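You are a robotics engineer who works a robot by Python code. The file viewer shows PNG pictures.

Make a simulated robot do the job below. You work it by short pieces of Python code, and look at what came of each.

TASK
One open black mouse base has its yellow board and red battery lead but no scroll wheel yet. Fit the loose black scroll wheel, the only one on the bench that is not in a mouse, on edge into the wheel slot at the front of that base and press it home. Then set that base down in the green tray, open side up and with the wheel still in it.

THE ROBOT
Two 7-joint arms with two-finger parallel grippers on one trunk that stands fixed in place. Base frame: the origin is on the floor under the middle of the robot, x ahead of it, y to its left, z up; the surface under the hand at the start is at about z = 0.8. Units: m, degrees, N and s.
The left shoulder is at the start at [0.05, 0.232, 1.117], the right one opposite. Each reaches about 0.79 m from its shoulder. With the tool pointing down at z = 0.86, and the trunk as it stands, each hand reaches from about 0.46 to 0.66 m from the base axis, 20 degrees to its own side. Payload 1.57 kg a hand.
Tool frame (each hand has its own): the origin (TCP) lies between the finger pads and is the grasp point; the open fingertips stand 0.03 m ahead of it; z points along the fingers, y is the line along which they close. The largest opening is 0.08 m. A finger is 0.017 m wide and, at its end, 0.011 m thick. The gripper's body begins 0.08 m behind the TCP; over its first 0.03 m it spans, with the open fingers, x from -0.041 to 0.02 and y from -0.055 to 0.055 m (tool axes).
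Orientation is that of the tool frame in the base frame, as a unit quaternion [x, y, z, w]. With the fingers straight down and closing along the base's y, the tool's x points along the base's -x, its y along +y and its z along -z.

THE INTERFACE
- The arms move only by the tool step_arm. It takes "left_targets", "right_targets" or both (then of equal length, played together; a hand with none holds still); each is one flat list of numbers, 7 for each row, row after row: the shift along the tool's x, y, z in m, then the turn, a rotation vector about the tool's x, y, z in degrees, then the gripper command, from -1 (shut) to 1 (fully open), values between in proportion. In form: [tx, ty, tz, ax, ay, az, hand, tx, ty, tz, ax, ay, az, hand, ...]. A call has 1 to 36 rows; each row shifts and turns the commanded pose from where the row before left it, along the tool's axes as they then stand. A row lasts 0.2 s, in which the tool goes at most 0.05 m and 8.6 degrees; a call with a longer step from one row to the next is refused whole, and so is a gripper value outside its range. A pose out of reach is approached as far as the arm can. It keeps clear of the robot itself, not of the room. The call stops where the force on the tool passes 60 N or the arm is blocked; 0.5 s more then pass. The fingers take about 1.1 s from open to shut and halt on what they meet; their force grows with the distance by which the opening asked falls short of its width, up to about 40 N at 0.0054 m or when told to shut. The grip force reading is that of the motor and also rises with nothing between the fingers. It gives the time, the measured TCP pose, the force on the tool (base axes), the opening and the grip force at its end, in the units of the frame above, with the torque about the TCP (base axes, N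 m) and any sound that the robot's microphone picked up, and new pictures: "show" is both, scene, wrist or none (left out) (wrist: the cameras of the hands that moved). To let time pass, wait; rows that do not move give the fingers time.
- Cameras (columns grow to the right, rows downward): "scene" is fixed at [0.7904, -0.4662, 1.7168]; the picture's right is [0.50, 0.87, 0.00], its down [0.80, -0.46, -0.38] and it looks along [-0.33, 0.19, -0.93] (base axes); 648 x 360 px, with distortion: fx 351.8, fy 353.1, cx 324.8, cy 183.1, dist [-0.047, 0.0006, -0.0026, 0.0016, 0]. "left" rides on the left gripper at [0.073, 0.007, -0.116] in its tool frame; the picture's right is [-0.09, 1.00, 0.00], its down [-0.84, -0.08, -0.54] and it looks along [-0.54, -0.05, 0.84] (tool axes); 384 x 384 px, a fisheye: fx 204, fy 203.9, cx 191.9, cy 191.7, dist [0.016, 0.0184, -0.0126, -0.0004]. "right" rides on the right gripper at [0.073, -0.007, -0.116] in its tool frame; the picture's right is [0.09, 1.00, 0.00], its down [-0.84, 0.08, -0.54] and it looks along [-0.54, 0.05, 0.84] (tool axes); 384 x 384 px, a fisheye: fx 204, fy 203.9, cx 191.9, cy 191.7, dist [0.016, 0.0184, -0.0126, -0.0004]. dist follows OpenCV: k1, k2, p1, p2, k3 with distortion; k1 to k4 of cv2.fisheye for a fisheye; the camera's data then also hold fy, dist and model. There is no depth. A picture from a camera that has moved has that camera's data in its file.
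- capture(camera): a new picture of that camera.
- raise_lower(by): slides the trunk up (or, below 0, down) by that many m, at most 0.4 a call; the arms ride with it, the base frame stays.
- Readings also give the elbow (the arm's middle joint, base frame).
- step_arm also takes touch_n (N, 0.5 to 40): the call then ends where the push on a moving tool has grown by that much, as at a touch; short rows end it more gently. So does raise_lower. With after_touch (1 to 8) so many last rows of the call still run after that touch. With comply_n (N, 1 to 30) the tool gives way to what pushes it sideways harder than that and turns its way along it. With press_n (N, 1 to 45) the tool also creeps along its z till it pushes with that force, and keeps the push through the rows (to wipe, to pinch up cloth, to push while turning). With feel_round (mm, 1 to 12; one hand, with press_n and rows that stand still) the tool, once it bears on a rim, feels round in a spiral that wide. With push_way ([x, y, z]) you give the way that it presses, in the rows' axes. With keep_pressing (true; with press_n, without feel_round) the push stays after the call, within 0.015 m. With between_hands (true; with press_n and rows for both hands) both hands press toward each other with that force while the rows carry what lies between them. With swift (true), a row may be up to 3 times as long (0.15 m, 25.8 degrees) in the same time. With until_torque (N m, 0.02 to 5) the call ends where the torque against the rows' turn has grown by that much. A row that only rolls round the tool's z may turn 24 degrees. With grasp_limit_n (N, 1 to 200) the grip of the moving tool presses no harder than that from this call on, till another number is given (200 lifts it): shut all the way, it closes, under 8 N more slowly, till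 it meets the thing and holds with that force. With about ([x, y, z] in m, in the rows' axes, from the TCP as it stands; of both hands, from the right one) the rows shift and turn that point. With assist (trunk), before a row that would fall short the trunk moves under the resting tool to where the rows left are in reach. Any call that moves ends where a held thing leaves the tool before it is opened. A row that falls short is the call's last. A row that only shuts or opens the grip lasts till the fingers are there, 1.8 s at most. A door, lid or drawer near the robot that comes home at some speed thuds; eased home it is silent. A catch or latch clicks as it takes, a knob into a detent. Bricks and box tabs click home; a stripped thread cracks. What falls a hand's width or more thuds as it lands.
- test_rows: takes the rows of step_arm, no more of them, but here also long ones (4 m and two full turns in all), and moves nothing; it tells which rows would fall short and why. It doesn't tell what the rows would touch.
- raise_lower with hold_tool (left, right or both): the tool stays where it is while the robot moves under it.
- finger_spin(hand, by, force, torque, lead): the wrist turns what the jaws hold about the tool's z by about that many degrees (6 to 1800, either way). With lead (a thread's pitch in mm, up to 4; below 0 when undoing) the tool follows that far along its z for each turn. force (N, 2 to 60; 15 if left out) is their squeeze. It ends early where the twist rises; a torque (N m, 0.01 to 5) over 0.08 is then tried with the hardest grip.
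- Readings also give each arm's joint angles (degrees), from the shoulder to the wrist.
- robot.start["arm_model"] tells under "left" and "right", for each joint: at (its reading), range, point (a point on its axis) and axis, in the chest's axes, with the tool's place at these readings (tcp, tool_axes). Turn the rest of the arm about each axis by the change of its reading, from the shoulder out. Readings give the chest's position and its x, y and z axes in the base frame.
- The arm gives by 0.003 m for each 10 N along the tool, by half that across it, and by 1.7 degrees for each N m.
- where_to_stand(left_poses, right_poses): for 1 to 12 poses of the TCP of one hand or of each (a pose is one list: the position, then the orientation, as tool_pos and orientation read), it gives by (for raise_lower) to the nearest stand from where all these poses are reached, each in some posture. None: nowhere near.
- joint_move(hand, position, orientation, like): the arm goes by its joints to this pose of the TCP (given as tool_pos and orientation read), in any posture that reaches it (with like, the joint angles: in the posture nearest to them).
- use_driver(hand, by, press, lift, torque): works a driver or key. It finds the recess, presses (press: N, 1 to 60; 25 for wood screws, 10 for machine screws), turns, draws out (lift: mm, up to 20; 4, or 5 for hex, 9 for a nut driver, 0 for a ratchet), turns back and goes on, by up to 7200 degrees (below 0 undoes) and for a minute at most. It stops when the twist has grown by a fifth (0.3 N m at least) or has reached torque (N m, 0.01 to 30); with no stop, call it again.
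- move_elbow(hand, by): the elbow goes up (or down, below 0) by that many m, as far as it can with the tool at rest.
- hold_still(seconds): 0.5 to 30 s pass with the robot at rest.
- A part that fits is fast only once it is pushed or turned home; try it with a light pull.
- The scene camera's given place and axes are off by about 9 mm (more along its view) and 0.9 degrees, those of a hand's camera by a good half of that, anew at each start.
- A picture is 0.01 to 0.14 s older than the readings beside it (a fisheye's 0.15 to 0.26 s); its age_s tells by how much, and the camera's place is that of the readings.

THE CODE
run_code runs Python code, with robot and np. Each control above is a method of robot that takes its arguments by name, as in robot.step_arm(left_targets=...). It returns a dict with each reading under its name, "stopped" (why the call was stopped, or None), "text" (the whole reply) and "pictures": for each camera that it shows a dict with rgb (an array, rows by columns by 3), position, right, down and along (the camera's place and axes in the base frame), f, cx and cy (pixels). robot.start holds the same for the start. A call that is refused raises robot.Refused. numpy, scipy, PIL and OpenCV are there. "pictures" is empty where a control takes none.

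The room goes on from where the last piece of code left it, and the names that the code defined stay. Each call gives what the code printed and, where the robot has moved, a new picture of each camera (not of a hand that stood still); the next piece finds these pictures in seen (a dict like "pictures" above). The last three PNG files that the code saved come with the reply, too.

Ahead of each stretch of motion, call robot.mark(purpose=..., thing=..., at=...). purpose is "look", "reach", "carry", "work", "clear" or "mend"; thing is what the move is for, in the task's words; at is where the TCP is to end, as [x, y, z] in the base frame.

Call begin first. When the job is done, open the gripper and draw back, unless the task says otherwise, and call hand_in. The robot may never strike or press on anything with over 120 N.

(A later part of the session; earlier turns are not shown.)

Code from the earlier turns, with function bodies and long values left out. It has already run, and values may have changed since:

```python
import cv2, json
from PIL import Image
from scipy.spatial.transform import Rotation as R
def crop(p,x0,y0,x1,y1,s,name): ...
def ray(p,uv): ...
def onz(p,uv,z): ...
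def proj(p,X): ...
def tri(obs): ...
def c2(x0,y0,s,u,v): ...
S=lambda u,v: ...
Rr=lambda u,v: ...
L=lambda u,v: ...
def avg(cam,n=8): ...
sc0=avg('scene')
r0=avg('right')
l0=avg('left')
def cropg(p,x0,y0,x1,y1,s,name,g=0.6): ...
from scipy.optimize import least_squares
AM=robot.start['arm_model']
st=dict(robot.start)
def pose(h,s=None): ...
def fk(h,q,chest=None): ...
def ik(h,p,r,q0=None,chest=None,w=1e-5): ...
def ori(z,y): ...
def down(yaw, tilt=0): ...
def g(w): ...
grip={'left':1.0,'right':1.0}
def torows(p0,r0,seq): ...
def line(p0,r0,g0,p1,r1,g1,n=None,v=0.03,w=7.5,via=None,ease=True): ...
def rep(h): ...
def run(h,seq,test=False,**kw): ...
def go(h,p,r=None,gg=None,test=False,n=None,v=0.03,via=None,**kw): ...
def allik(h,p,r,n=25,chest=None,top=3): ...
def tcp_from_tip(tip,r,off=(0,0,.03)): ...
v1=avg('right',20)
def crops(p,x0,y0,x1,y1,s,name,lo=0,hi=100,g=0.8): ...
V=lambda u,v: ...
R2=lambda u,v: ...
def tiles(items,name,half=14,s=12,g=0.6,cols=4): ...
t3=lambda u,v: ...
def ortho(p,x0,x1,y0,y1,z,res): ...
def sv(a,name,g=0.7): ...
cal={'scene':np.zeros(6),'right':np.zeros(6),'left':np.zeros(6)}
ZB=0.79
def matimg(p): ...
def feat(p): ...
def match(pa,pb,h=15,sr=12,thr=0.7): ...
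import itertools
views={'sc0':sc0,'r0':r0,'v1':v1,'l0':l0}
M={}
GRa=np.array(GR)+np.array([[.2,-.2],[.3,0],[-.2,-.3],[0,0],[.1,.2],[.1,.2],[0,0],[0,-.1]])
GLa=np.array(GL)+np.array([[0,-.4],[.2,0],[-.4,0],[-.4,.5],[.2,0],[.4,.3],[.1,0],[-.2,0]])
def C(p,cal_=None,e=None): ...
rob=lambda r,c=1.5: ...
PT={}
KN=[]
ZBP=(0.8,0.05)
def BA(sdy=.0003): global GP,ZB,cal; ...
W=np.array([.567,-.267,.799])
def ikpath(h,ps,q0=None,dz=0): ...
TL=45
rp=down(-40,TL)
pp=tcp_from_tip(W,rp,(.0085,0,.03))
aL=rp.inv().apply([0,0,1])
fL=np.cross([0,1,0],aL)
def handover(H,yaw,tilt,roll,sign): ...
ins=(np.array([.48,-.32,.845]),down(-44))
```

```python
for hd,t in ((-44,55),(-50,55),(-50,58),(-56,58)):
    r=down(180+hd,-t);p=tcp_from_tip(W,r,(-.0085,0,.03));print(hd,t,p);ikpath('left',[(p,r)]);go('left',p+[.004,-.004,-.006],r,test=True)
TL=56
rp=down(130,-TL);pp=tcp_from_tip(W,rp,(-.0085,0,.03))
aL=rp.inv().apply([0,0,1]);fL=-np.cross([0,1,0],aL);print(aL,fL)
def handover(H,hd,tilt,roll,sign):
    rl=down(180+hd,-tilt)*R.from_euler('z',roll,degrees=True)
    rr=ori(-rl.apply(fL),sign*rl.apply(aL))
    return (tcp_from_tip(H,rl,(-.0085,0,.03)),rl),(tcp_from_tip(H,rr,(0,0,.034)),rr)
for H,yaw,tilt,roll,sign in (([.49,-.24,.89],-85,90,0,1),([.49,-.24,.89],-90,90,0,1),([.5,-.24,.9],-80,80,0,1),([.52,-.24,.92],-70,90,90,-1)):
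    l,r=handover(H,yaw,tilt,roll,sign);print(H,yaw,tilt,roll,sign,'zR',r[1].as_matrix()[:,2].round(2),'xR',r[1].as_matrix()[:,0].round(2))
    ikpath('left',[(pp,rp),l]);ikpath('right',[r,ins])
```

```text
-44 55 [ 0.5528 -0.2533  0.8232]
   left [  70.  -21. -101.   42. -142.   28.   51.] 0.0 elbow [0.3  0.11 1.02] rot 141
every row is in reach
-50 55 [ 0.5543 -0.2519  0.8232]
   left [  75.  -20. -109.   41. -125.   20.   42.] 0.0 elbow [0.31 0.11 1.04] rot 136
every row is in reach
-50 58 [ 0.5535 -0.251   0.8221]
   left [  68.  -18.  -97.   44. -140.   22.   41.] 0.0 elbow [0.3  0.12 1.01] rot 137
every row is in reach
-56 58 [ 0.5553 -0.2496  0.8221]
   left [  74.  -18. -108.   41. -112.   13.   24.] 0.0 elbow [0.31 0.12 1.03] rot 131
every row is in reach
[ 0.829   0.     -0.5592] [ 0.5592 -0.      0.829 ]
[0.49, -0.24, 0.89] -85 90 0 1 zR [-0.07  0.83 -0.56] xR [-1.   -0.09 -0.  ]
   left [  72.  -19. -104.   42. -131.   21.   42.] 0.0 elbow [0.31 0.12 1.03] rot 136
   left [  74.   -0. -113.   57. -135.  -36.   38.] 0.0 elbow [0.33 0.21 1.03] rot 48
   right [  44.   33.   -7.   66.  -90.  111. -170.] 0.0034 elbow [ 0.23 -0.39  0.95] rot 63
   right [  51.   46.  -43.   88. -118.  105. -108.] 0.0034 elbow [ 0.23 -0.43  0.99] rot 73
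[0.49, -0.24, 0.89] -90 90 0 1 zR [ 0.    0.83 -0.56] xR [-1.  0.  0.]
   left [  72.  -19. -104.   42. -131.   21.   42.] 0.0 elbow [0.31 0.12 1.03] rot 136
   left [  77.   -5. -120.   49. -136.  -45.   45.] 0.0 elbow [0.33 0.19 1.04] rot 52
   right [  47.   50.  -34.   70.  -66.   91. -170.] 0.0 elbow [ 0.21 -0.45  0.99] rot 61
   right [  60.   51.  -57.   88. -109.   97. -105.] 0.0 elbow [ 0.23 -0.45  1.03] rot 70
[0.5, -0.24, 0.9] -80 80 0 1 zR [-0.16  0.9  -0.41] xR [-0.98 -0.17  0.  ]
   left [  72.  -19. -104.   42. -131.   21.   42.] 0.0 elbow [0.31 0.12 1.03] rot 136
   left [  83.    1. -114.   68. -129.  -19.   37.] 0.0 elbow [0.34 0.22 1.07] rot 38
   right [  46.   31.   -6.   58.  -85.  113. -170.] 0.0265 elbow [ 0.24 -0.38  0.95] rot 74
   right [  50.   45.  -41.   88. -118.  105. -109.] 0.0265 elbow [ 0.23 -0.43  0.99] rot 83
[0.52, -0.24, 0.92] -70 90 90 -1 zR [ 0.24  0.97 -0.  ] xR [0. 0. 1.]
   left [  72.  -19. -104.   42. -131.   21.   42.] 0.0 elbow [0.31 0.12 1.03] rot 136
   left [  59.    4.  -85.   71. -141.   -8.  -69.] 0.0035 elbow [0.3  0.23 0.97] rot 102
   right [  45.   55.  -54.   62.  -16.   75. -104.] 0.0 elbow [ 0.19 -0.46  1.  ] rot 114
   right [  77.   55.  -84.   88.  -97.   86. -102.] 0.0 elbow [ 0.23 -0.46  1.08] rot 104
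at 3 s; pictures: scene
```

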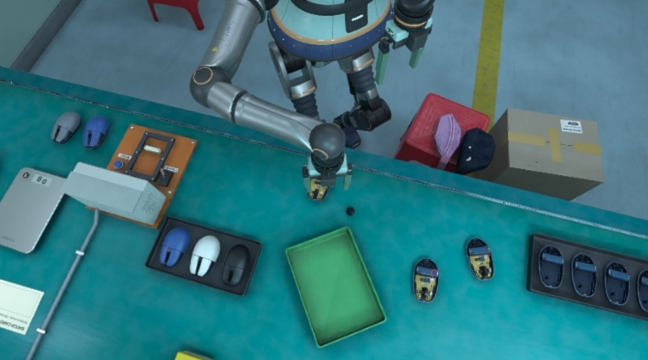

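```python
def run2(sl,sr,test=False,**kw):
    a=dict(left_targets=torows(*pose('left'),sl),right_targets=torows(*pose('right'),sr))
    if test: 
        t=robot.test_rows(**a)['text'];print(t);return t
    r=robot.step_arm(**a,**kw); st.update(r); grip['left']=sl[-1][2];grip['right']=sr[-1][2];rep('left');rep('right');return r
def snap(cam,name,n=10):
    p=avg(cam,n);p['cam']=cam
    if cam!='scene': p['pose']=pose(cam)
    views[name]=p;return p
H=np.array([.522,-.272,.905])
hl,hr=handover(H,-70,90,90,-1)
pw=hr[0]-hr[1].apply([0,0,.075])
pl=pp-rp.apply([0,0,.02])+[0,0,.015]
print(pw,pl)
ikpath('left',[(pp,rp),hl]);ikpath('right',[(pw,hr[1]),hr,ins])
sl=line(*pose('left'),1,pl,rp,g(.05),n=24);sr=line(*pose('right'),1,pw,hr[1],g(.06),n=20);sr+=[sr[-1]]*4
t=run2(sl,sr,True)
if 'every row' in t:
    robot.mark(purpose='reach',thing='loose black scroll wheel',at=pp.tolist())
    run2(sl,sr)
    l1=snap('left','l1');v2=snap('right','v2')
    cropg(l1,130,90,260,220,8,'a.png',.55);cropg(v2,100,150,290,290,7,'b.png',.55)
```

```text
[ 0.4956 -0.3778  0.905 ] [ 0.5434 -0.2389  0.849 ]
   left [  72.  -19. -104.   42. -131.   21.   42.] 0.0 elbow [0.31 0.12 1.03] rot 136
   left [  59.   -3.  -86.   61. -144.  -11.  -66.] 0.0039 elbow [0.3  0.2  0.97] rot 102
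   right [  50.   51.  -53.   31.  -20.  100. -108.] 0.0 elbow [ 0.21 -0.45  1.  ] rot 114
   right [  46.   52.  -53.   51.  -18.   84. -106.] 0.0 elbow [ 0.2  -0.46  0.99] rot 0
   right [  77.   54.  -83.   88.  -97.   86. -103.] 0.0 elbow [ 0.23 -0.46  1.08] rot 104
every row is in reach
left t 8.7 stop None pos [ 0.544  -0.2395  0.8483] z [ 0.5305 -0.6388 -0.5573] y [-0.7693 -0.6389  0.0001] F [-0.2, 0.1, -0.2] T [0.04, 0.01, -0.01] open 0.0488 0.0 q [79.1, -13.9, -108.6, 55.4, -136.7, 23.6, 56.3] chest [0.0006, 0.0003, 1.1179]
right t 8.7 stop None pos [ 0.4961 -0.3776  0.904 ] z [0.2343 0.9721 0.0025] y [ 0.9721 -0.2344  0.0037] F [1.1, -0.6, 0.5] T [-0.02, -0.02, 0.01] open 0.0614 0.1 q [49.5, 49.4, -48.6, 29.6, -23.6, 102.0, -108.2] chest [0.0006, 0.0003, 1.1179]
at 9 s; pictures: scene, right, left, a.png, b.png
```

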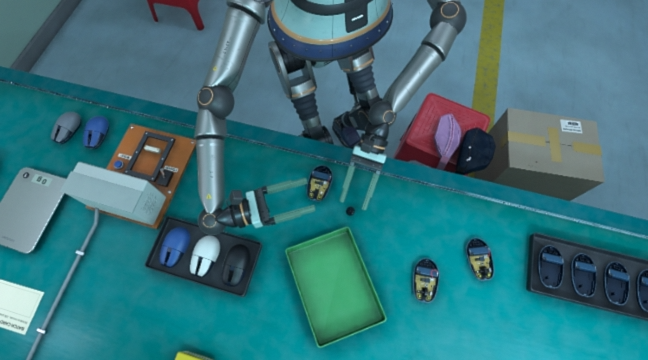

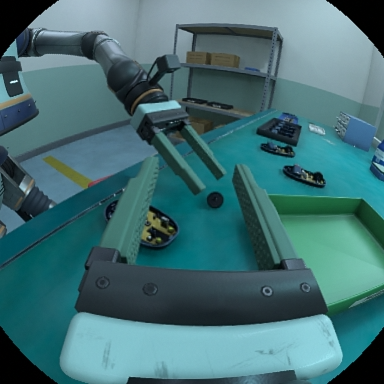

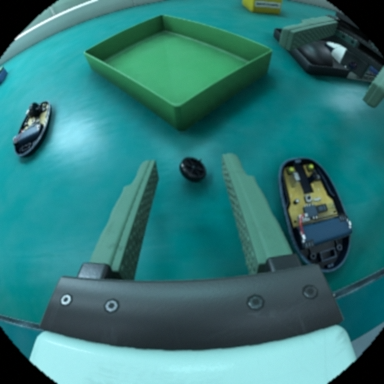

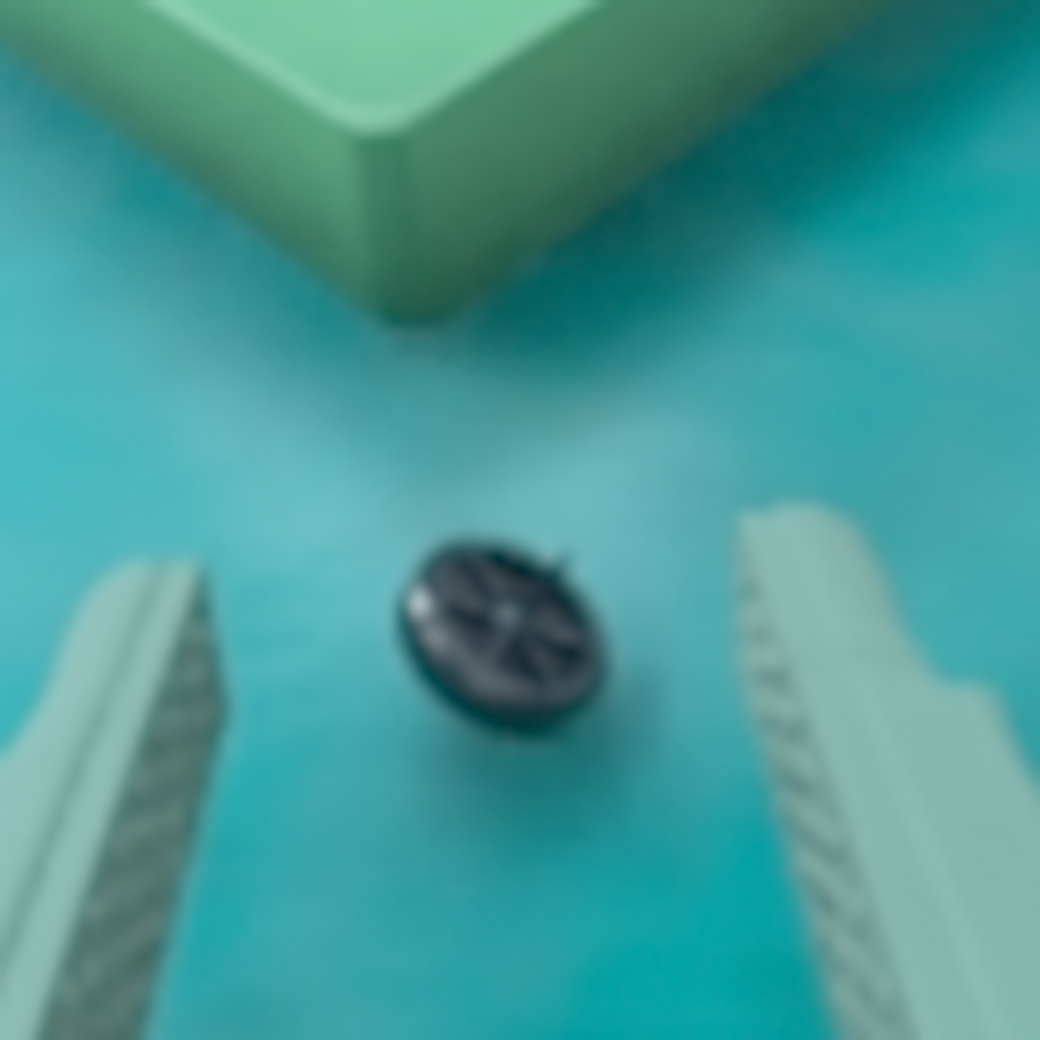

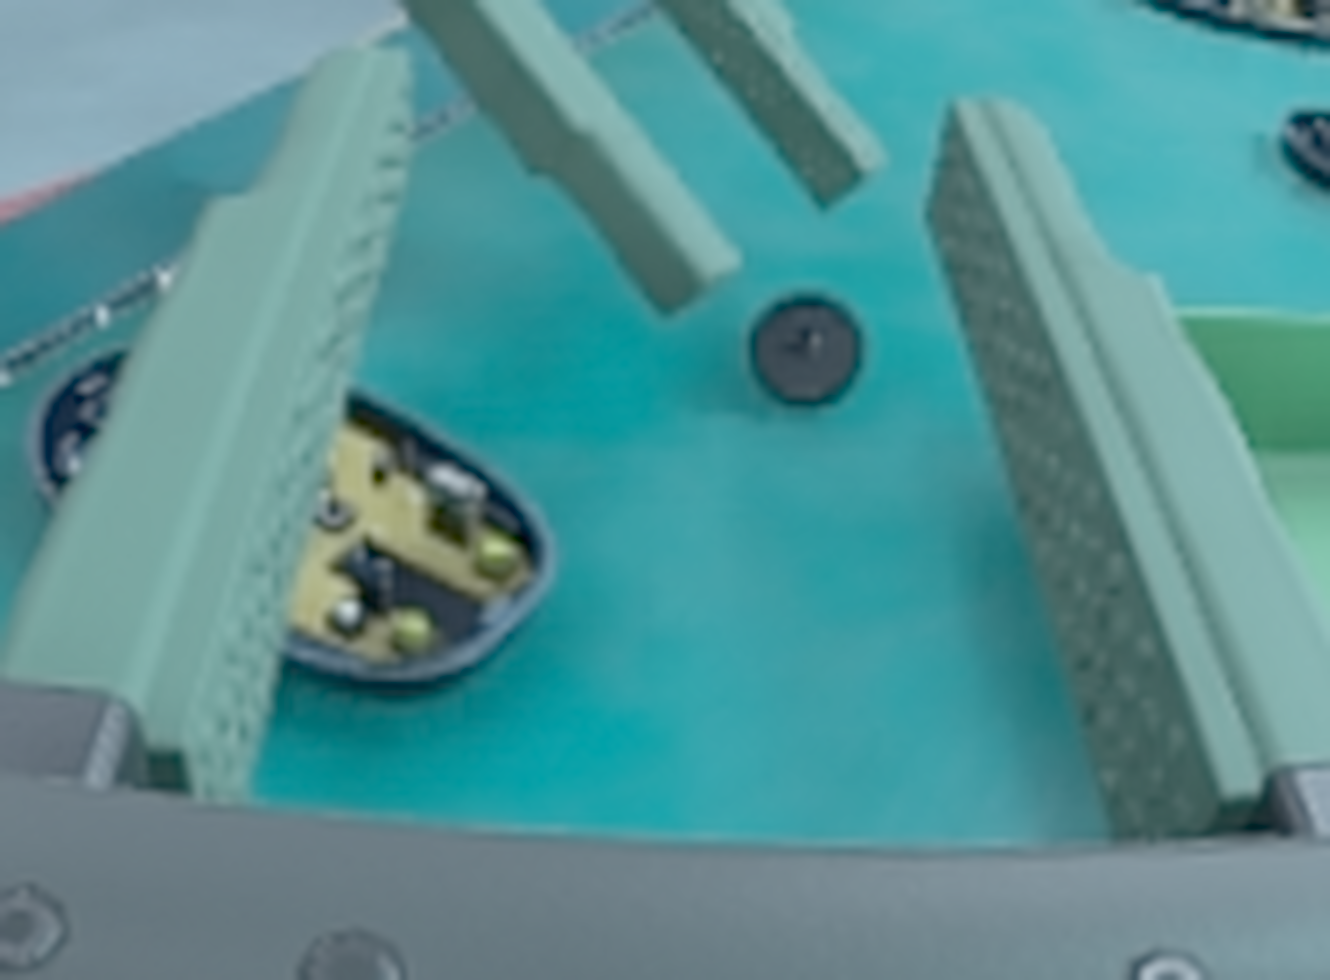

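```python
l1=snap('left','l1',24);v2=snap('right','v2',24)
crops(l1,173,148,215,190,24,'a.png',0,130,.7)
crops(v2,200,185,230,215,30,'b.png',0,130,.7)
crops(v2,135,200,185,255,20,'c.png',0,200,.6)
for a,b in itertools.combinations(views,2):
    M[a,b]=match(views[a],views[b],sr=6,thr=.7);print(a,b,len(M[a,b]),end='; ')
V2=lambda u,v:c2(100,150,7,u,v);L1=lambda u,v:c2(130,90,8,u,v)
pL,rL=pose('left');o=st['left_opening']/2
for x,y in ((-1,-1),(1,-1),(1,1),(-1,1)):
    print(x,y,(proj(C(v2),pL+rL.apply([x*.0085,y*o,.03]))+.5-[100,150])*7,(proj(C(l1),pL+rL.apply([x*.0085,y*o,.03]))+.5-[130,90])*8)
BA(.003)
for x,y in ((-1,-1),(1,-1),(1,1),(-1,1)):
    print(x,y,(proj(C(v2),pL+rL.apply([x*.0085,y*o,.03]))+.5-[100,150])*7,(proj(C(l1),pL+rL.apply([x*.0085,y*o,.03]))+.5-[130,90])*8)
```

```text
sc0 r0 59; sc0 v1 38; sc0 l0 74; sc0 l1 16; sc0 v2 3; r0 v1 5; r0 l0 18; r0 l1 3; r0 v2 1; v1 l0 34; v1 l1 8; v1 v2 4; l0 l1 16; l0 v2 1; l1 v2 0; -1 -1 [825.6555 217.26  ] [220.8712 713.8856]
1 -1 [873.9504 176.7613] [191.2063 557.044 ]
1 1 [750.9347 262.053 ] [712.0364 512.833 ]
-1 1 [700.8074 304.6075] [716.1473 674.2595]
scene [-5.2  1.1 16.8] [ 0.34 -0.18 -0.08] sd [2.8 3.7 1.6] [0.22 0.16 0.08]
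right [-4.4  0.7 -8.3] [-0.42  0.21  0.12] sd [0.2 0.4 1.1] [0.08 0.08 0.09]
left [2.4 2.6 4.3] [ 0.21  0.54 -0.08] sd [0.2 0.3 1. ] [0.07 0.07 0.08]
cost 79.58856646853448 ZB 0.8001099090275964 0.0008360602960659235 gp [ 0.0084  0.0175 -0.0897  0.0355  0.0195  0.0003  0.0015] grip res [ 1.9  1.3  0.3  0.4  0.1 -0.2 -1.  -0.2 -0.5  1.3 -0.6  0.7  0.  -1.
 -0.  -1.  -0.1 -0.4  0.4  0.2  2.  -0.2  1.2  0.3 -0.1  0.3 -0.3  0.3
 -0.7 -0.2 -0.5 -0.5 -0.2  0.6  0.5]
{'r0': [-0.31, 0.31, -0.02, -0.09, -0.08, -0.08], 'v1': [0.12, -0.88, -0.17, 0.14, 0.08, 0.14], 'l0': [-0.2, 0.33, -0.14, -0.06, -0.09, 0.01], 'l1': [-0.22, -0.08, 0.21, 0.04, -0.05, -0.06], 'v2': [-0.02, -0.06, 0.08, 0.0, -0.01, 0.01]}
-1 -1 [823.9405 217.7844] [231.0656 714.5216]
1 -1 [871.441 177.808] [202.6409 561.4046]
1 1 [750.2599 261.7083] [710.4028 518.8837]
-1 1 [700.9929 303.6951] [714.5544 676.3495]
at 9 s; pictures: a.png, b.png, c.png
```

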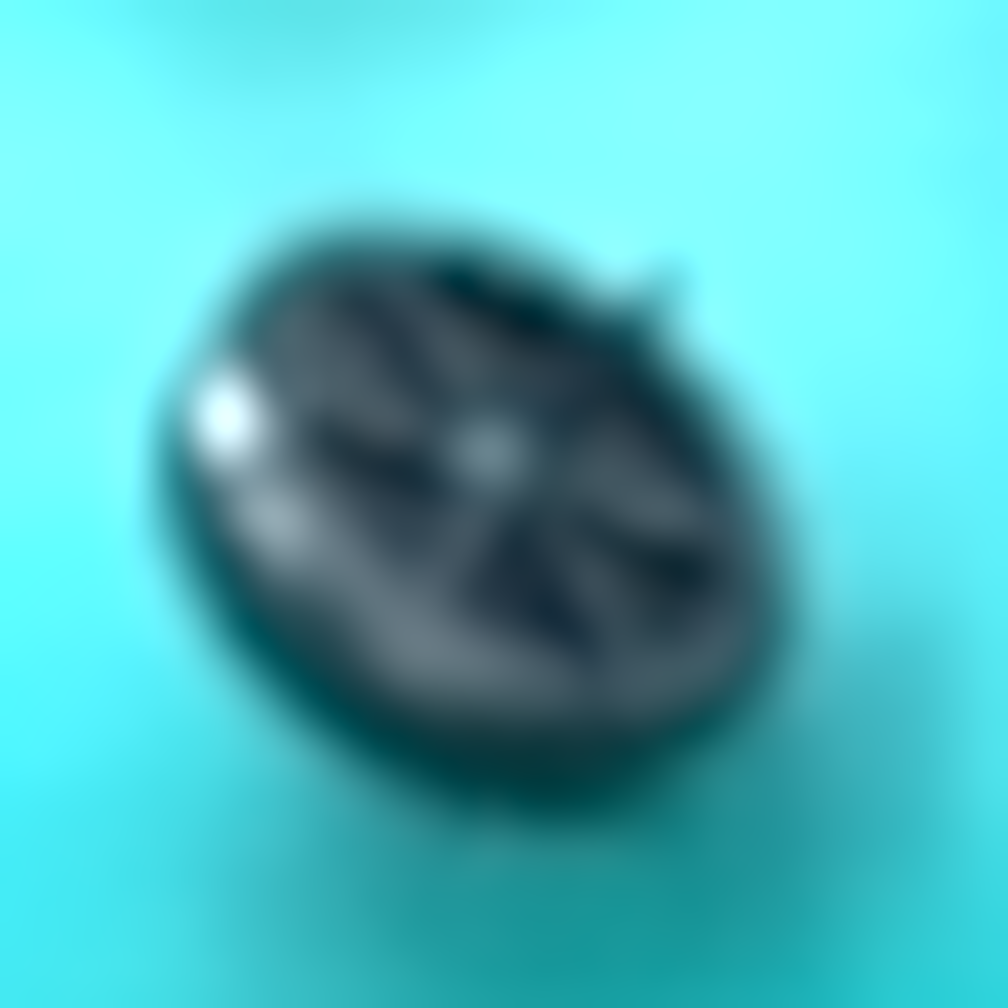

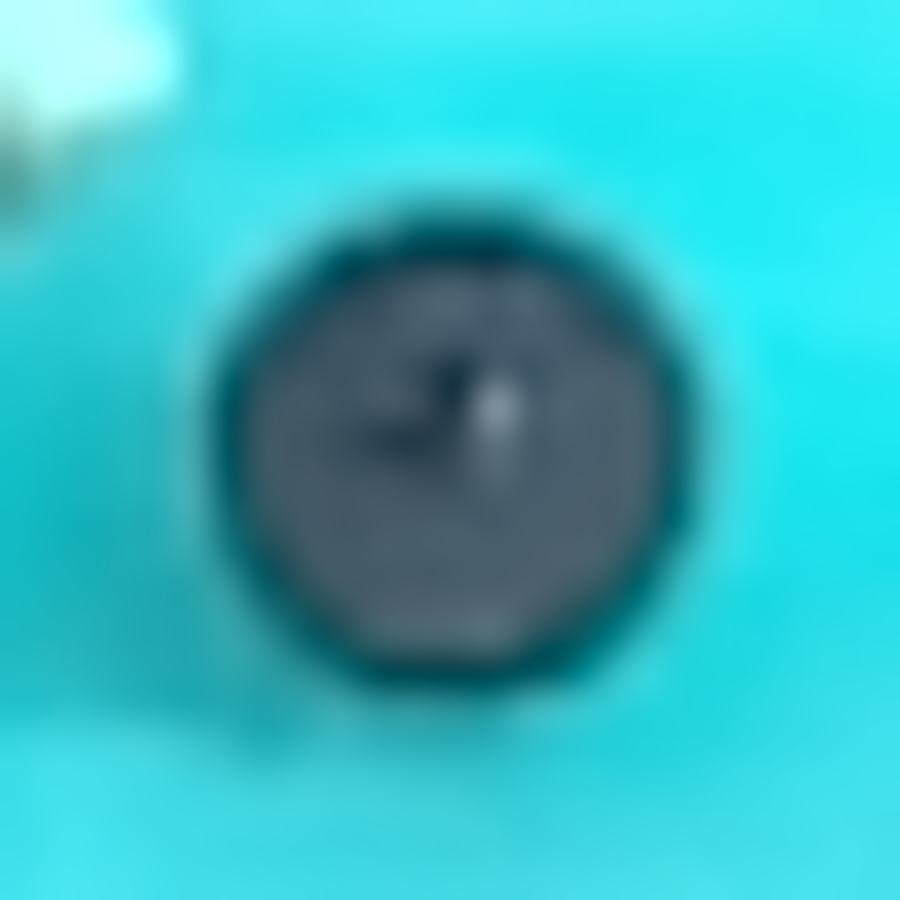

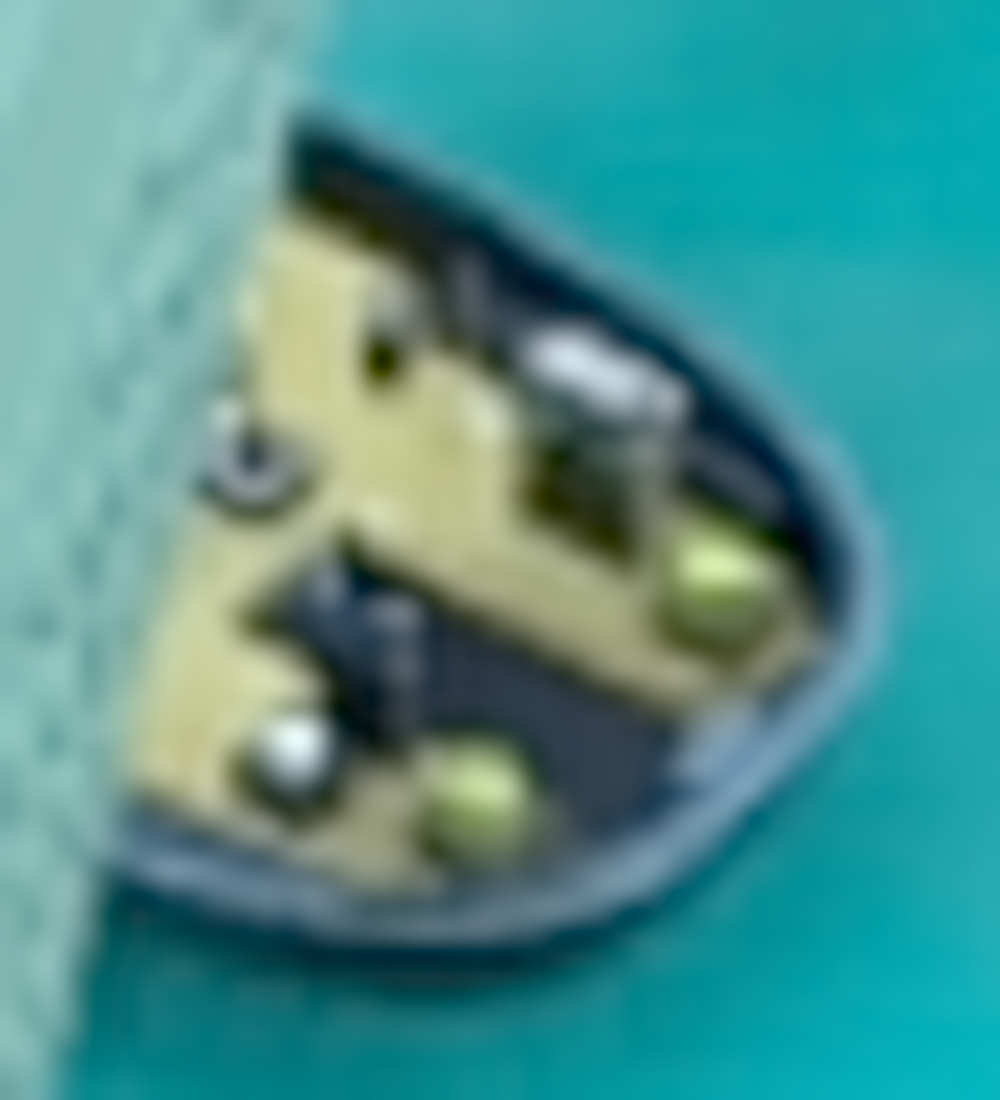

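```python
crops(l1,275,150,355,230,13,'a.png',0,200,.6)
crops(l1,8,95,62,160,16,'b.png',0,160,.6)
crops(v2,255,135,335,195,15,'c.png',0,180,.6)
```

```text
at 9 s; pictures: a.png, b.png, c.png
```

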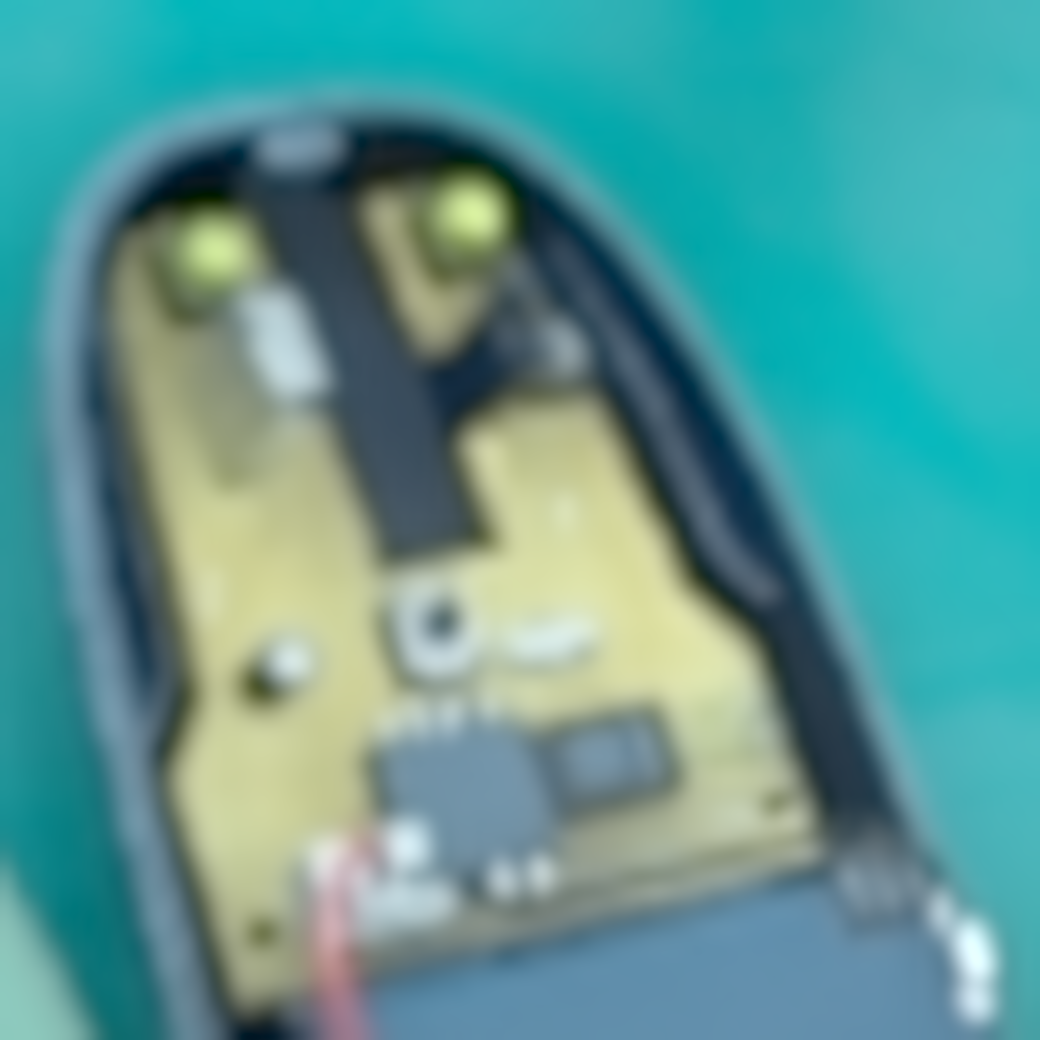

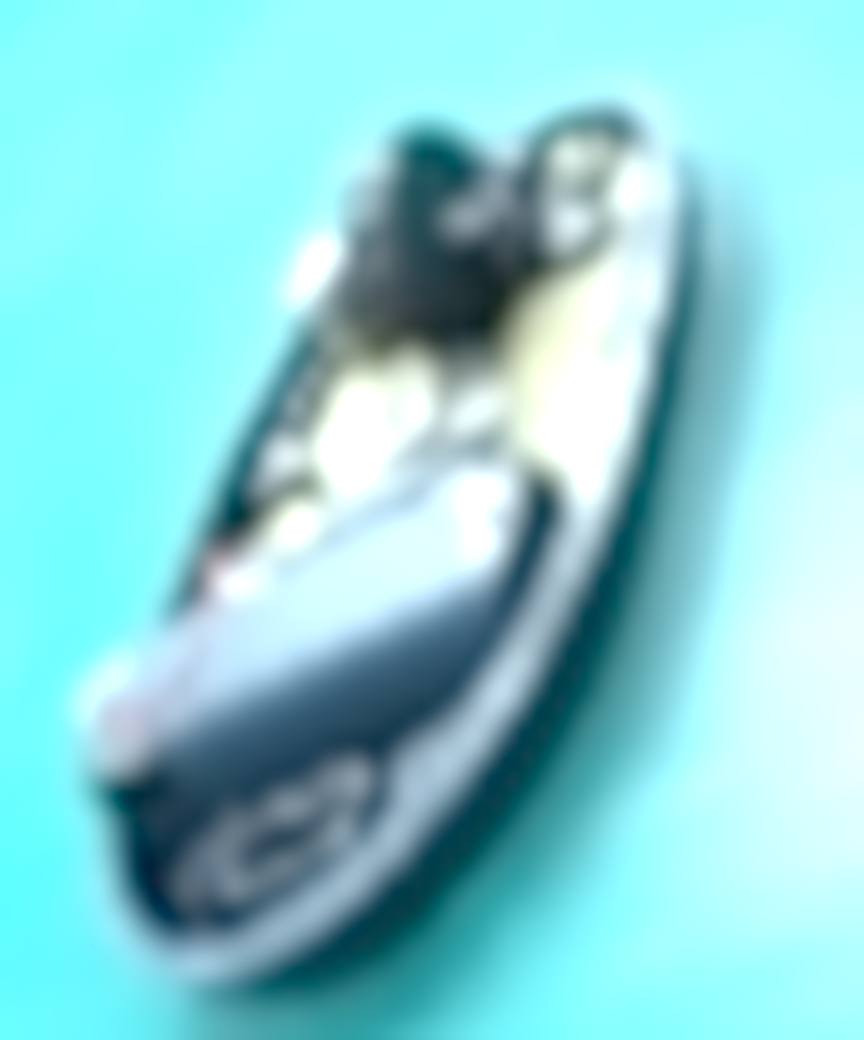

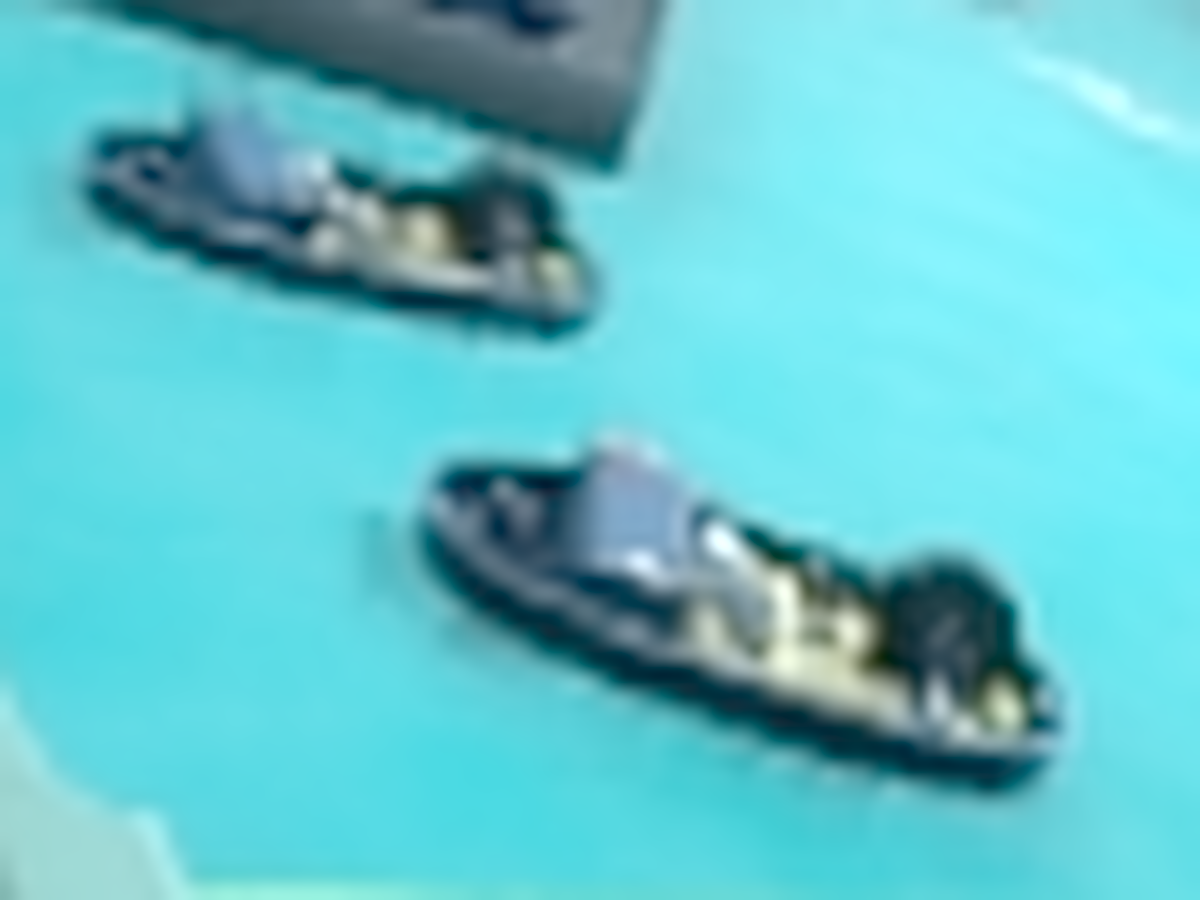

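```python
A1=lambda u,v:c2(145,105,20,u,v);A2=lambda u,v:c2(135,200,20,u,v);A3=lambda u,v:c2(275,150,13,u,v)
PT={'screw':{'v1':A1(720,228),'v2':A2(252,455),'l1':A3(442,620),'r0':R2(370,392)},
'domeA':{'v1':A1(255,610),'v2':A2(485,790),'l1':A3(472,215)},
'domeB':{'v1':A1(640,765),'v2':A2(720,575),'l1':A3(215,250)},
'enc':{'v1':A1(750,670),'v2':A2(605,380),'l1':A3(285,345)},
'cap':{'v1':A1(955,325),'v2':A2(392,305),'l1':A3(290,660)},
'cA':{'v1':A1(510,250),'v2':A2(250,617),'l1':A3(495,543)},
'cB':{'v1':A1(685,315),'v2':A2(345,535),'l1':A3(388,562)},
'tab':{'v1':A1(400,808),'v2':A2(715,745),'l1':A3(298,147)},
'sw':{'v1':A1(280,405),'v2':A2(297,748)}}
BA(.003)
def T(o): return tri([(C(views[k]),uv) for k,uv in o.items()])
for n,o in PT.items(): print(n,*T(o))
print('prongR',*T({'v2':A2(328,585),'v1':A1(440,420)}));print('prongF',*T({'v2':A2(395,615),'l1':A3(510,285)}))
from scipy.ndimage import map_coordinates
def contour(p,c,r0_,r1_,n=48):
    a=np.asarray(p['rgb'],float)@[.299,.587,.114];out=[]
    for t in np.arange(n)*2*np.pi/n:
        rs=np.arange(r0_,r1_,.05);u=c[0]+rs*np.cos(t);v=c[1]+rs*np.sin(t)
        I=map_coordinates(a,[v,u],order=3);k=np.argmax(np.gradient(I));out.append((u[k],v[k]))
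    return np.array(out)
CT={'l1':contour(l1,c2(173,148,24,480,520),9,17),'v2':contour(v2,c2(200,185,30,455,450),6,10,32),'r0':contour(r0,Rr(451,688),3,6,16),'sc0':contour(sc0,S(402,305),3,6,12)}
c=contour(v1,c2(220,165,25,455,450),8,12,32);CT['v1']=c[c[:,0]<242]
def basis(a):
    e1=np.cross(a,[0.31,0.2,.93]);e1/=np.linalg.norm(e1);return e1,np.cross(a,e1)
def wres(p,uv,c,a,Rw,rr):
    e1,e2=basis(a);t=np.linspace(0,2*np.pi,240)
    ring=c+(Rw-rr)*(np.cos(t)[:,None]*e1+np.sin(t)[:,None]*e2)-p['position']
    d=ray(p,uv);D=np.sqrt(np.maximum((ring**2).sum(1)[None]-(d@ring.T)**2,0)).min(1)
    return (D-rr)/np.linalg.norm(c-p['position'])*p['f']
def ax(t,h): t,h=np.radians([t,h]);return np.array([np.sin(t)*np.cos(h),np.sin(t)*np.sin(h),np.cos(t)])
def f(x,tip=True):
    c=x[:3]/1e3;a=ax(*x[3:5]);res=[]
    for i,(k,uv) in enumerate(CT.items()):
        o=x[8+2*i:10+2*i];res+=[wres(C(views[k]),uv+o,c,a,x[5]/1e3,x[6]/1e3)/.2,o/.4]
    res.append((proj(C(l1),c+a*x[7]/1e3)-x[8:10]-c2(173,148,24,675,275))/(.4 if tip else 4))
    return np.concatenate(res)
for tip in (False,True):
    s=least_squares(f,np.r_[565,-268,809,30,-110,12.5,3.5,15,np.zeros(10)],loss='soft_l1',args=(tip,));print(s.x.round(2),s.cost)
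Wc=s.x[:3]/1e3;Wa=ax(*s.x[3:5])
print((proj(C(v2),Wc+Wa*s.x[7]/1e3)+.5-[200,185])*30,(proj(C(v1),Wc+Wa*s.x[7]/1e3)+.5-[220,165])*25)
```

```text
scene [-5.1  1.2 19.1] [ 0.31 -0.18 -0.05] sd [2.8 3.7 1.6] [0.22 0.16 0.08]
right [-4.6  0.2 -6.6] [-0.49  0.28  0.17] sd [0.2 0.3 0.9] [0.08 0.07 0.09]
left [2.6 2.3 6.2] [ 0.26  0.49 -0.07] sd [0.2 0.3 0.8] [0.07 0.07 0.08]
cost 98.05725848174626 ZB 0.799293817786809 0.0007380376554458161 gp [ 0.0084  0.0164 -0.0878  0.0358  0.0197  0.0004  0.0011] grip res [ 2.1  1.4  0.5  0.5  0.1 -0.3 -1.1 -0.2 -0.3  1.8 -0.3  0.9 -0.1 -1.2
 -0.3 -1.2 -0.4 -0.3  0.2  0.4  2.  -0.2  1.2  0.4 -0.1  0.1 -0.3  0.2
 -0.4 -0.2 -0.  -0.5 -0.2  0.8  0.4]
{'r0': [-0.38, 0.32, 0.01, -0.06, -0.13, -0.1], 'v1': [-0.51, -1.2, -0.61, 0.16, 0.09, 0.16], 'l0': [-0.34, 0.46, -0.12, -0.1, -0.08, 0.01], 'l1': [-0.73, 0.22, 0.48, 0.07, -0.07, -0.05], 'v2': [0.17, -0.27, 0.23, -0.03, -0.0, 0.04]}
screw [ 0.4639 -0.3051  0.8093] [array([-0.5, -0.3]), array([0.1, 0. ]), array([-0.1,  0.5]), array([0. , 0.2])]
domeA [ 0.4745 -0.3361  0.8111] [array([-0.2, -0.1]), array([ 0.1, -0.1]), array([-0.1,  0. ])]
domeB [ 0.4906 -0.3201  0.811 ] [array([-0.5, -0.1]), array([ 0.2, -0.3]), array([-0.2,  0.3])]
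enc [ 0.4847 -0.3109  0.819 ] [array([-0.4, -0.7]), array([ 0. , -0.3]), array([-0.7, -0.5])]
cap [ 0.4732 -0.2947  0.8119] [array([0., 0.]), array([-0.2, -0. ]), array([-0.2, -0.1])]
cA [ 0.4622 -0.3159  0.8061] [array([0.2, 0.1]), array([-0.4,  0.1]), array([-0.2, -0.3])]
cB [ 0.4688 -0.309   0.8061] [array([-0.3,  0.1]), array([-0.1, -0.2]), array([-0.3,  0.1])]
tab [ 0.4883 -0.3334  0.8102] [array([-0.2, -0.2]), array([ 0.4, -0.1]), array([0.1, 0.1])]
sw [ 0.4646 -0.3304  0.8097] [array([-0.1, -0.2]), array([ 0.2, -0. ])]
prongR [ 0.4675 -0.3217  0.8141] [array([ 0.4, -0.1]), array([-0.2, -0.4])]
prongF [ 0.4707 -0.3276  0.8168] [array([0.2, 0. ]), array([0.2, 0.2])]
[ 564.45 -268.15  809.57   41.5  -113.71   12.41    6.88   13.09   -0.01
   -0.12    0.26   -0.1     0.22    0.03   -0.07   -0.34    0.04   -0.37] 93.99894214036647
[ 564.44 -268.15  809.57   41.52 -113.76   12.41    6.88   13.09   -0.01
   -0.12    0.26   -0.1     0.22    0.03   -0.07   -0.34    0.04   -0.37] 94.00345753630782
[481.3843 385.224 ] [305.9653 532.2647]
at 9 s; pictures: none, as the robot has not moved
```

```python
tips={'l1':c2(173,148,24,675,275),'v2':c2(200,185,30,495,405),'v1':c2(220,165,25,440,490),'r0':R2(489,870)}
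print('tip',T(tips)); print('hub',T({'l1':c2(173,148,24,490,452),'v2':c2(200,185,30,475,425),'v1':c2(220,165,25,445,465)}))
def wpts(c,a,Rw,h,rc,n=90):
    e1,e2=basis(a);t=np.linspace(0,2*np.pi,n,endpoint=False);ring=np.cos(t)[:,None]*e1+np.sin(t)[:,None]*e2;P_=[]
    for sg in (-1,1):
        for ph in np.linspace(0,np.pi/2,7): P_.append(c+ring*(Rw-rc+rc*np.cos(ph))+sg*a*(h-rc+rc*np.sin(ph)))
    return np.vstack(P_)
def wres(p,uv,P_):
    U=proj(p,P_);t=np.linspace(0,2*np.pi,120,endpoint=False);N=np.stack([np.cos(t),np.sin(t)])
    return (uv@N-(U@N).max(0)).max(1)
def f(x,w):
    c=x[:3]/1e3;a=ax(*x[3:5]);res=[[(x[8]-2)/1.]];P_=wpts(c,a,x[5]/1e3,x[6]/1e3,x[8]/1e3)
    for i,(k,uv) in enumerate(CT.items()):
        o=x[9+3*i:11+3*i];b=x[11+3*i];res+=[(wres(C(views[k]),uv+o,P_)+b)/.2,o/.4,[b/.2]]
        if k in tips: res.append((proj(C(views[k]),c+a*x[7]/1e3)-o-tips[k])/(.4 if k=='l1' else w))
    return np.concatenate(res)
for w in (5,.3):
    s=least_squares(f,np.r_[565,-268,809,30,-120,12.5,3.5,15,2,np.zeros(15)],loss='soft_l1',args=(w,));print(s.x.round(2),s.cost)
Wc=s.x[:3]/1e3;Wa=ax(*s.x[3:5]);WP=s.x[[5,6,8]]/1e3
def ov(p,c,half,s,pts=(),polys=(),hi=140,g=.7):
    Mx=np.array([[1/s,0,c[0]-half],[0,1/s,c[1]-half]])
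    a=cv2.warpAffine(np.asarray(p['rgb'],np.float32),Mx,(int(2*half*s),)*2,flags=cv2.INTER_CUBIC|cv2.WARP_INVERSE_MAP)
    a=(255*((a/hi).clip(0,1))**g).astype(np.uint8).copy();tf=lambda u:np.round((np.array(u)-np.array(c)+half)*s).astype(np.int32)
    for u in pts: cv2.circle(a,tuple(int(z) for z in tf(u)),2,(255,0,0),-1)
    for pl_ in polys: cv2.polylines(a,[tf(pl_)],True,(255,255,0),1)
    return a
hull=lambda U:cv2.convexHull(U.astype(np.float32))[:,0]
ims=[]
for k,hf in (('l1',20),('v2',12.5),('v1',12.5),('r0',10)):
    p=C(views[k]);ims.append(ov(p,proj(p,Wc),hf,250/hf,CT[k],[hull(proj(p,wpts(Wc,Wa,*WP))),proj(p,[Wc,Wc+Wa*s.x[7]/1e3])]))
Image.fromarray(np.vstack([np.hstack(ims[:2]),np.hstack(ims[2:])])).save('a.png')
```

```text
tip (array([ 0.5613, -0.2725,  0.8178]), [array([-2.8,  3.6]), array([-1.3, -1.2]), array([-2.7,  0.3]), array([-0.8,  0.6])])
hub (array([ 0.5645, -0.269 ,  0.8121]), [array([-0.1,  0.7]), array([ 0.1, -0.2]), array([-0.4,  0.2])])
[ 564.49 -268.13  809.58   35.07 -120.11   12.08    3.31   14.03    0.98
   -0.14   -0.03    0.08    0.3    -0.11    0.      0.25    0.03    0.09
   -0.08   -0.28    0.06   -0.41   -0.34   -0.2 ] 74.44042729991081
[ 564.5  -268.11  809.55   36.44 -118.28   12.07    3.88    8.7     1.58
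   -0.15   -0.02    0.08    0.29   -0.13    0.01    0.23    0.05    0.09
   -0.08   -0.29    0.06   -0.43   -0.34   -0.21] 105.54866833802876
at 9 s; pictures: a.png
```

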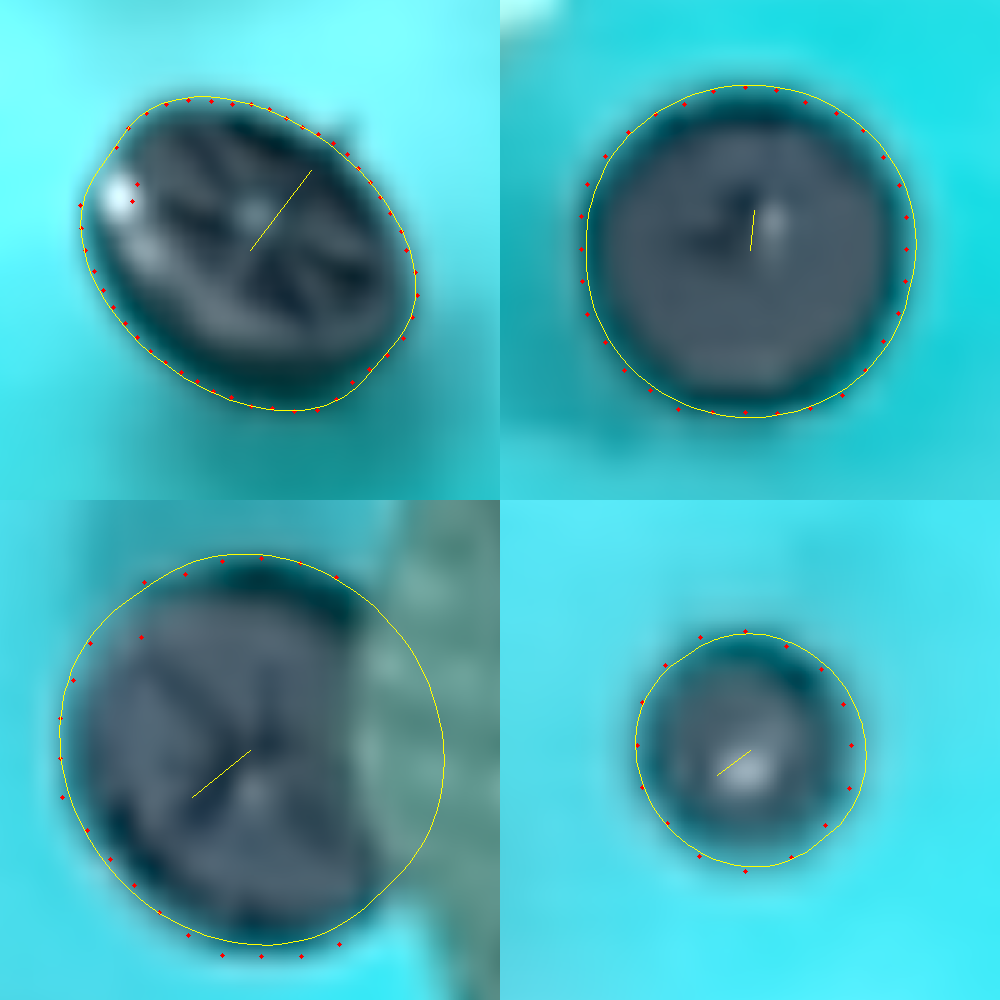

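```python
P_=wpts(Wc,Wa,*WP)
for k in CT:
    r_=wres(C(views[k]),CT[k],P_);CT[k]=CT[k][abs(r_-np.median(r_))<1.1]
tips={'l1':c2(173,148,24,675,275),'v2':c2(200,185,30,452,365),'v1':c2(220,165,25,320,580)}
for w in (5,1):
    s=least_squares(f,np.r_[565,-268,809,30,-120,12.5,3.5,15,2,np.zeros(15)],loss='soft_l1',args=(w,));print(s.x.round(2),s.cost,np.sqrt(np.diag(np.linalg.inv(s.jac.T@s.jac)))[:9].round(2))
Wc=s.x[:3]/1e3;Wa=ax(*s.x[3:5]);WP=s.x[[5,6,8]]/1e3;Wt,Wh=s.x[3:5]
HB=-43.5
ub=ax(90,HB);vb=ax(90,HB+90);SEAT=np.array([.4655,-.3125,.8135])+.0122*ub
def fingers(p,r,o):
    return p+r.apply([[x*.0085,s*(o/2+t),.03] for x in (-1,1) for s in (-1,1) for t in (0,.011)])
for beta,psi in ((30,0),(35,0),(40,0),(30,10),(30,-10),(35,8),(35,-8)):
    off=np.array([-.004,0,.028])
    rk=R.from_rotvec(Wa*np.radians(psi))*down(Wh,90-Wt-beta);pk=Wc-rk.apply(off)
    ri=down(HB+90,-beta);pi_=SEAT-ri.apply(off)
    print(beta,psi,'a tool',rk.inv().apply(Wa),ri.inv().apply(vb),'low',fingers(pk,rk,.036)[:,2].min(),fingers(pi_,ri,.024)[:,2].min())
    mid=((pk+pi_)/2+[0,0,.05],rk*R.from_euler('z',97,degrees=True))
    ikpath('right',[(pk,rk),mid,(pi_+[0,0,.03],ri),(pi_,ri)])
```

```text
[ 564.52 -268.13  809.56   35.94 -119.43   12.14    3.71   13.92    1.65
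   -0.13   -0.02    0.05    0.32   -0.1     0.02    0.24    0.04    0.1
   -0.07   -0.28    0.06   -0.37   -0.31   -0.2 ] 35.954675284704244 [0.39 0.32 0.57 1.64 2.23 0.16 0.72 0.53 0.91]
[ 564.53 -268.13  809.55   36.15 -119.07   12.14    3.81   13.93    1.75
   -0.13   -0.02    0.05    0.33   -0.09    0.02    0.24    0.03    0.1
   -0.07   -0.28    0.06   -0.36   -0.32   -0.21] 36.94180957289247 [0.39 0.32 0.57 1.51 2.11 0.16 0.66 0.52 0.85]
30 0 a tool [-0.866 -0.    -0.5  ] [-0.866  0.    -0.5  ] low 0.8026627138775955 0.8095179491924311
   right [  82.    8.  -96.   28. -103.   98.  -41.] 0.0 elbow [ 0.34 -0.26  1.08] rot 115
   right [ 90.  27. -99.  61. -96. 103.  69.] 0.0 elbow [ 0.32 -0.35  1.12] rot 97
   right [  93.   32. -109.   66.  -87.  104.  166.] 0.0 elbow [ 0.31 -0.37  1.12] rot 96
   right [  92.   30. -115.   64.  -85.   98.  166.] 0.0 elbow [ 0.32 -0.36  1.12] rot 0
35 0 a tool [-0.8192  0.     -0.5736] [-0.8192  0.     -0.5736] low 0.8036148314722976 0.8092806019478423
   right [  83.   15.  -94.   38. -101.   96.  -37.] 0.0 elbow [ 0.34 -0.29  1.08] rot 110
   right [ 90.  31. -97.  65. -96. 101.  70.] 0.0 elbow [ 0.31 -0.37  1.12] rot 97
   right [  91.   27. -110.   60.  -88.  108.  165.] 0.0 elbow [ 0.32 -0.35  1.12] rot 97
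   right [  91.   25. -117.   58.  -84.  102.  164.] 0.0 elbow [ 0.33 -0.34  1.11] rot 0
40 0 a tool [-0.766   0.     -0.6428] [-0.766  -0.     -0.6428] low 0.8046120920321996 0.8090753668701726
   right [  83.   21.  -92.   46. -100.   93.  -35.] 0.0 elbow [ 0.33 -0.32  1.08] rot 105
   right [ 89.  34. -94.  68. -95.  98.  70.] 0.0 elbow [ 0.3  -0.38  1.11] rot 97
   right [  89.   23. -110.   54.  -90.  111.  162.] 0.0 elbow [ 0.33 -0.33  1.11] rot 99
   right [  89.   20. -118.   51.  -84.  105.  162.] 0.0 elbow [ 0.33 -0.32  1.1 ] rot 0
30 10 a tool [-0.866 -0.    -0.5  ] [-0.866  0.    -0.5  ] low 0.7996516775004798 0.8095179491924311
   right [  82.   17.  -95.   50. -110.   96.  -34.] 0.0 elbow [ 0.33 -0.3   1.08] rot 115
   right [  89.   31.  -96.   73. -105.  102.   70.] 0.0 elbow [ 0.31 -0.37  1.11] rot 97
   right [  90.   32. -105.   66.  -91.  106.  166.] 0.0 elbow [ 0.31 -0.37  1.11] rot 102
   right [  91.   30. -113.   64.  -87.  100.  166.] 0.0 elbow [ 0.31 -0.36  1.11] rot 0
30 -10 a tool [-0.866 -0.    -0.5  ] [-0.866  0.    -0.5  ] low 0.7996516775004798 0.8095179491924311
   right [ 82.   1. -99.   8. -96.  99. -47.] 0.014 elbow [ 0.34 -0.22  1.07] rot 115
   right [  91.   22. -103.   47.  -88.  105.   67.] 0.014 elbow [ 0.33 -0.33  1.12] rot 97
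   right [  95.   31. -114.   66.  -84.  102.  166.] 0.014 elbow [ 0.31 -0.37  1.13] rot 91
   right [  93.   29. -117.   64.  -83.   97.  166.] 0.014 elbow [ 0.32 -0.36  1.12] rot 0
35 8 a tool [-0.8192  0.     -0.5736] [-0.8192  0.     -0.5736] low 0.8012022842086657 0.8092806019478423
   right [  82.   21.  -93.   53. -107.   94.  -34.] 0.0 elbow [ 0.33 -0.32  1.08] rot 110
   right [  88.   34.  -94.   74. -103.  100.   70.] 0.0 elbow [ 0.31 -0.38  1.11] rot 97
   right [  89.   28. -106.   60.  -91.  109.  165.] 0.0 elbow [ 0.32 -0.35  1.11] rot 101
   right [  90.   25. -115.   58.  -86.  103.  164.] 0.0 elbow [ 0.32 -0.34  1.11] rot 0
35 -8 a tool [-0.8192  0.     -0.5736] [-0.8192  0.     -0.5736] low 0.8012022842086657 0.8092806019478423
   right [ 82.   2. -96.   8. -96.  97. -49.] 0.0014 elbow [ 0.34 -0.22  1.07] rot 110
   right [ 90.  28. -99.  55. -89. 102.  69.] 0.0014 elbow [ 0.32 -0.35  1.12] rot 97
   right [  93.   27. -113.   60.  -86.  106.  165.] 0.0014 elbow [ 0.32 -0.35  1.12] rot 93
   right [  91.   25. -118.   58.  -83.  101.  164.] 0.0014 elbow [ 0.33 -0.34  1.11] rot 0
at 9 s; pictures: none, as the robot has not moved
```

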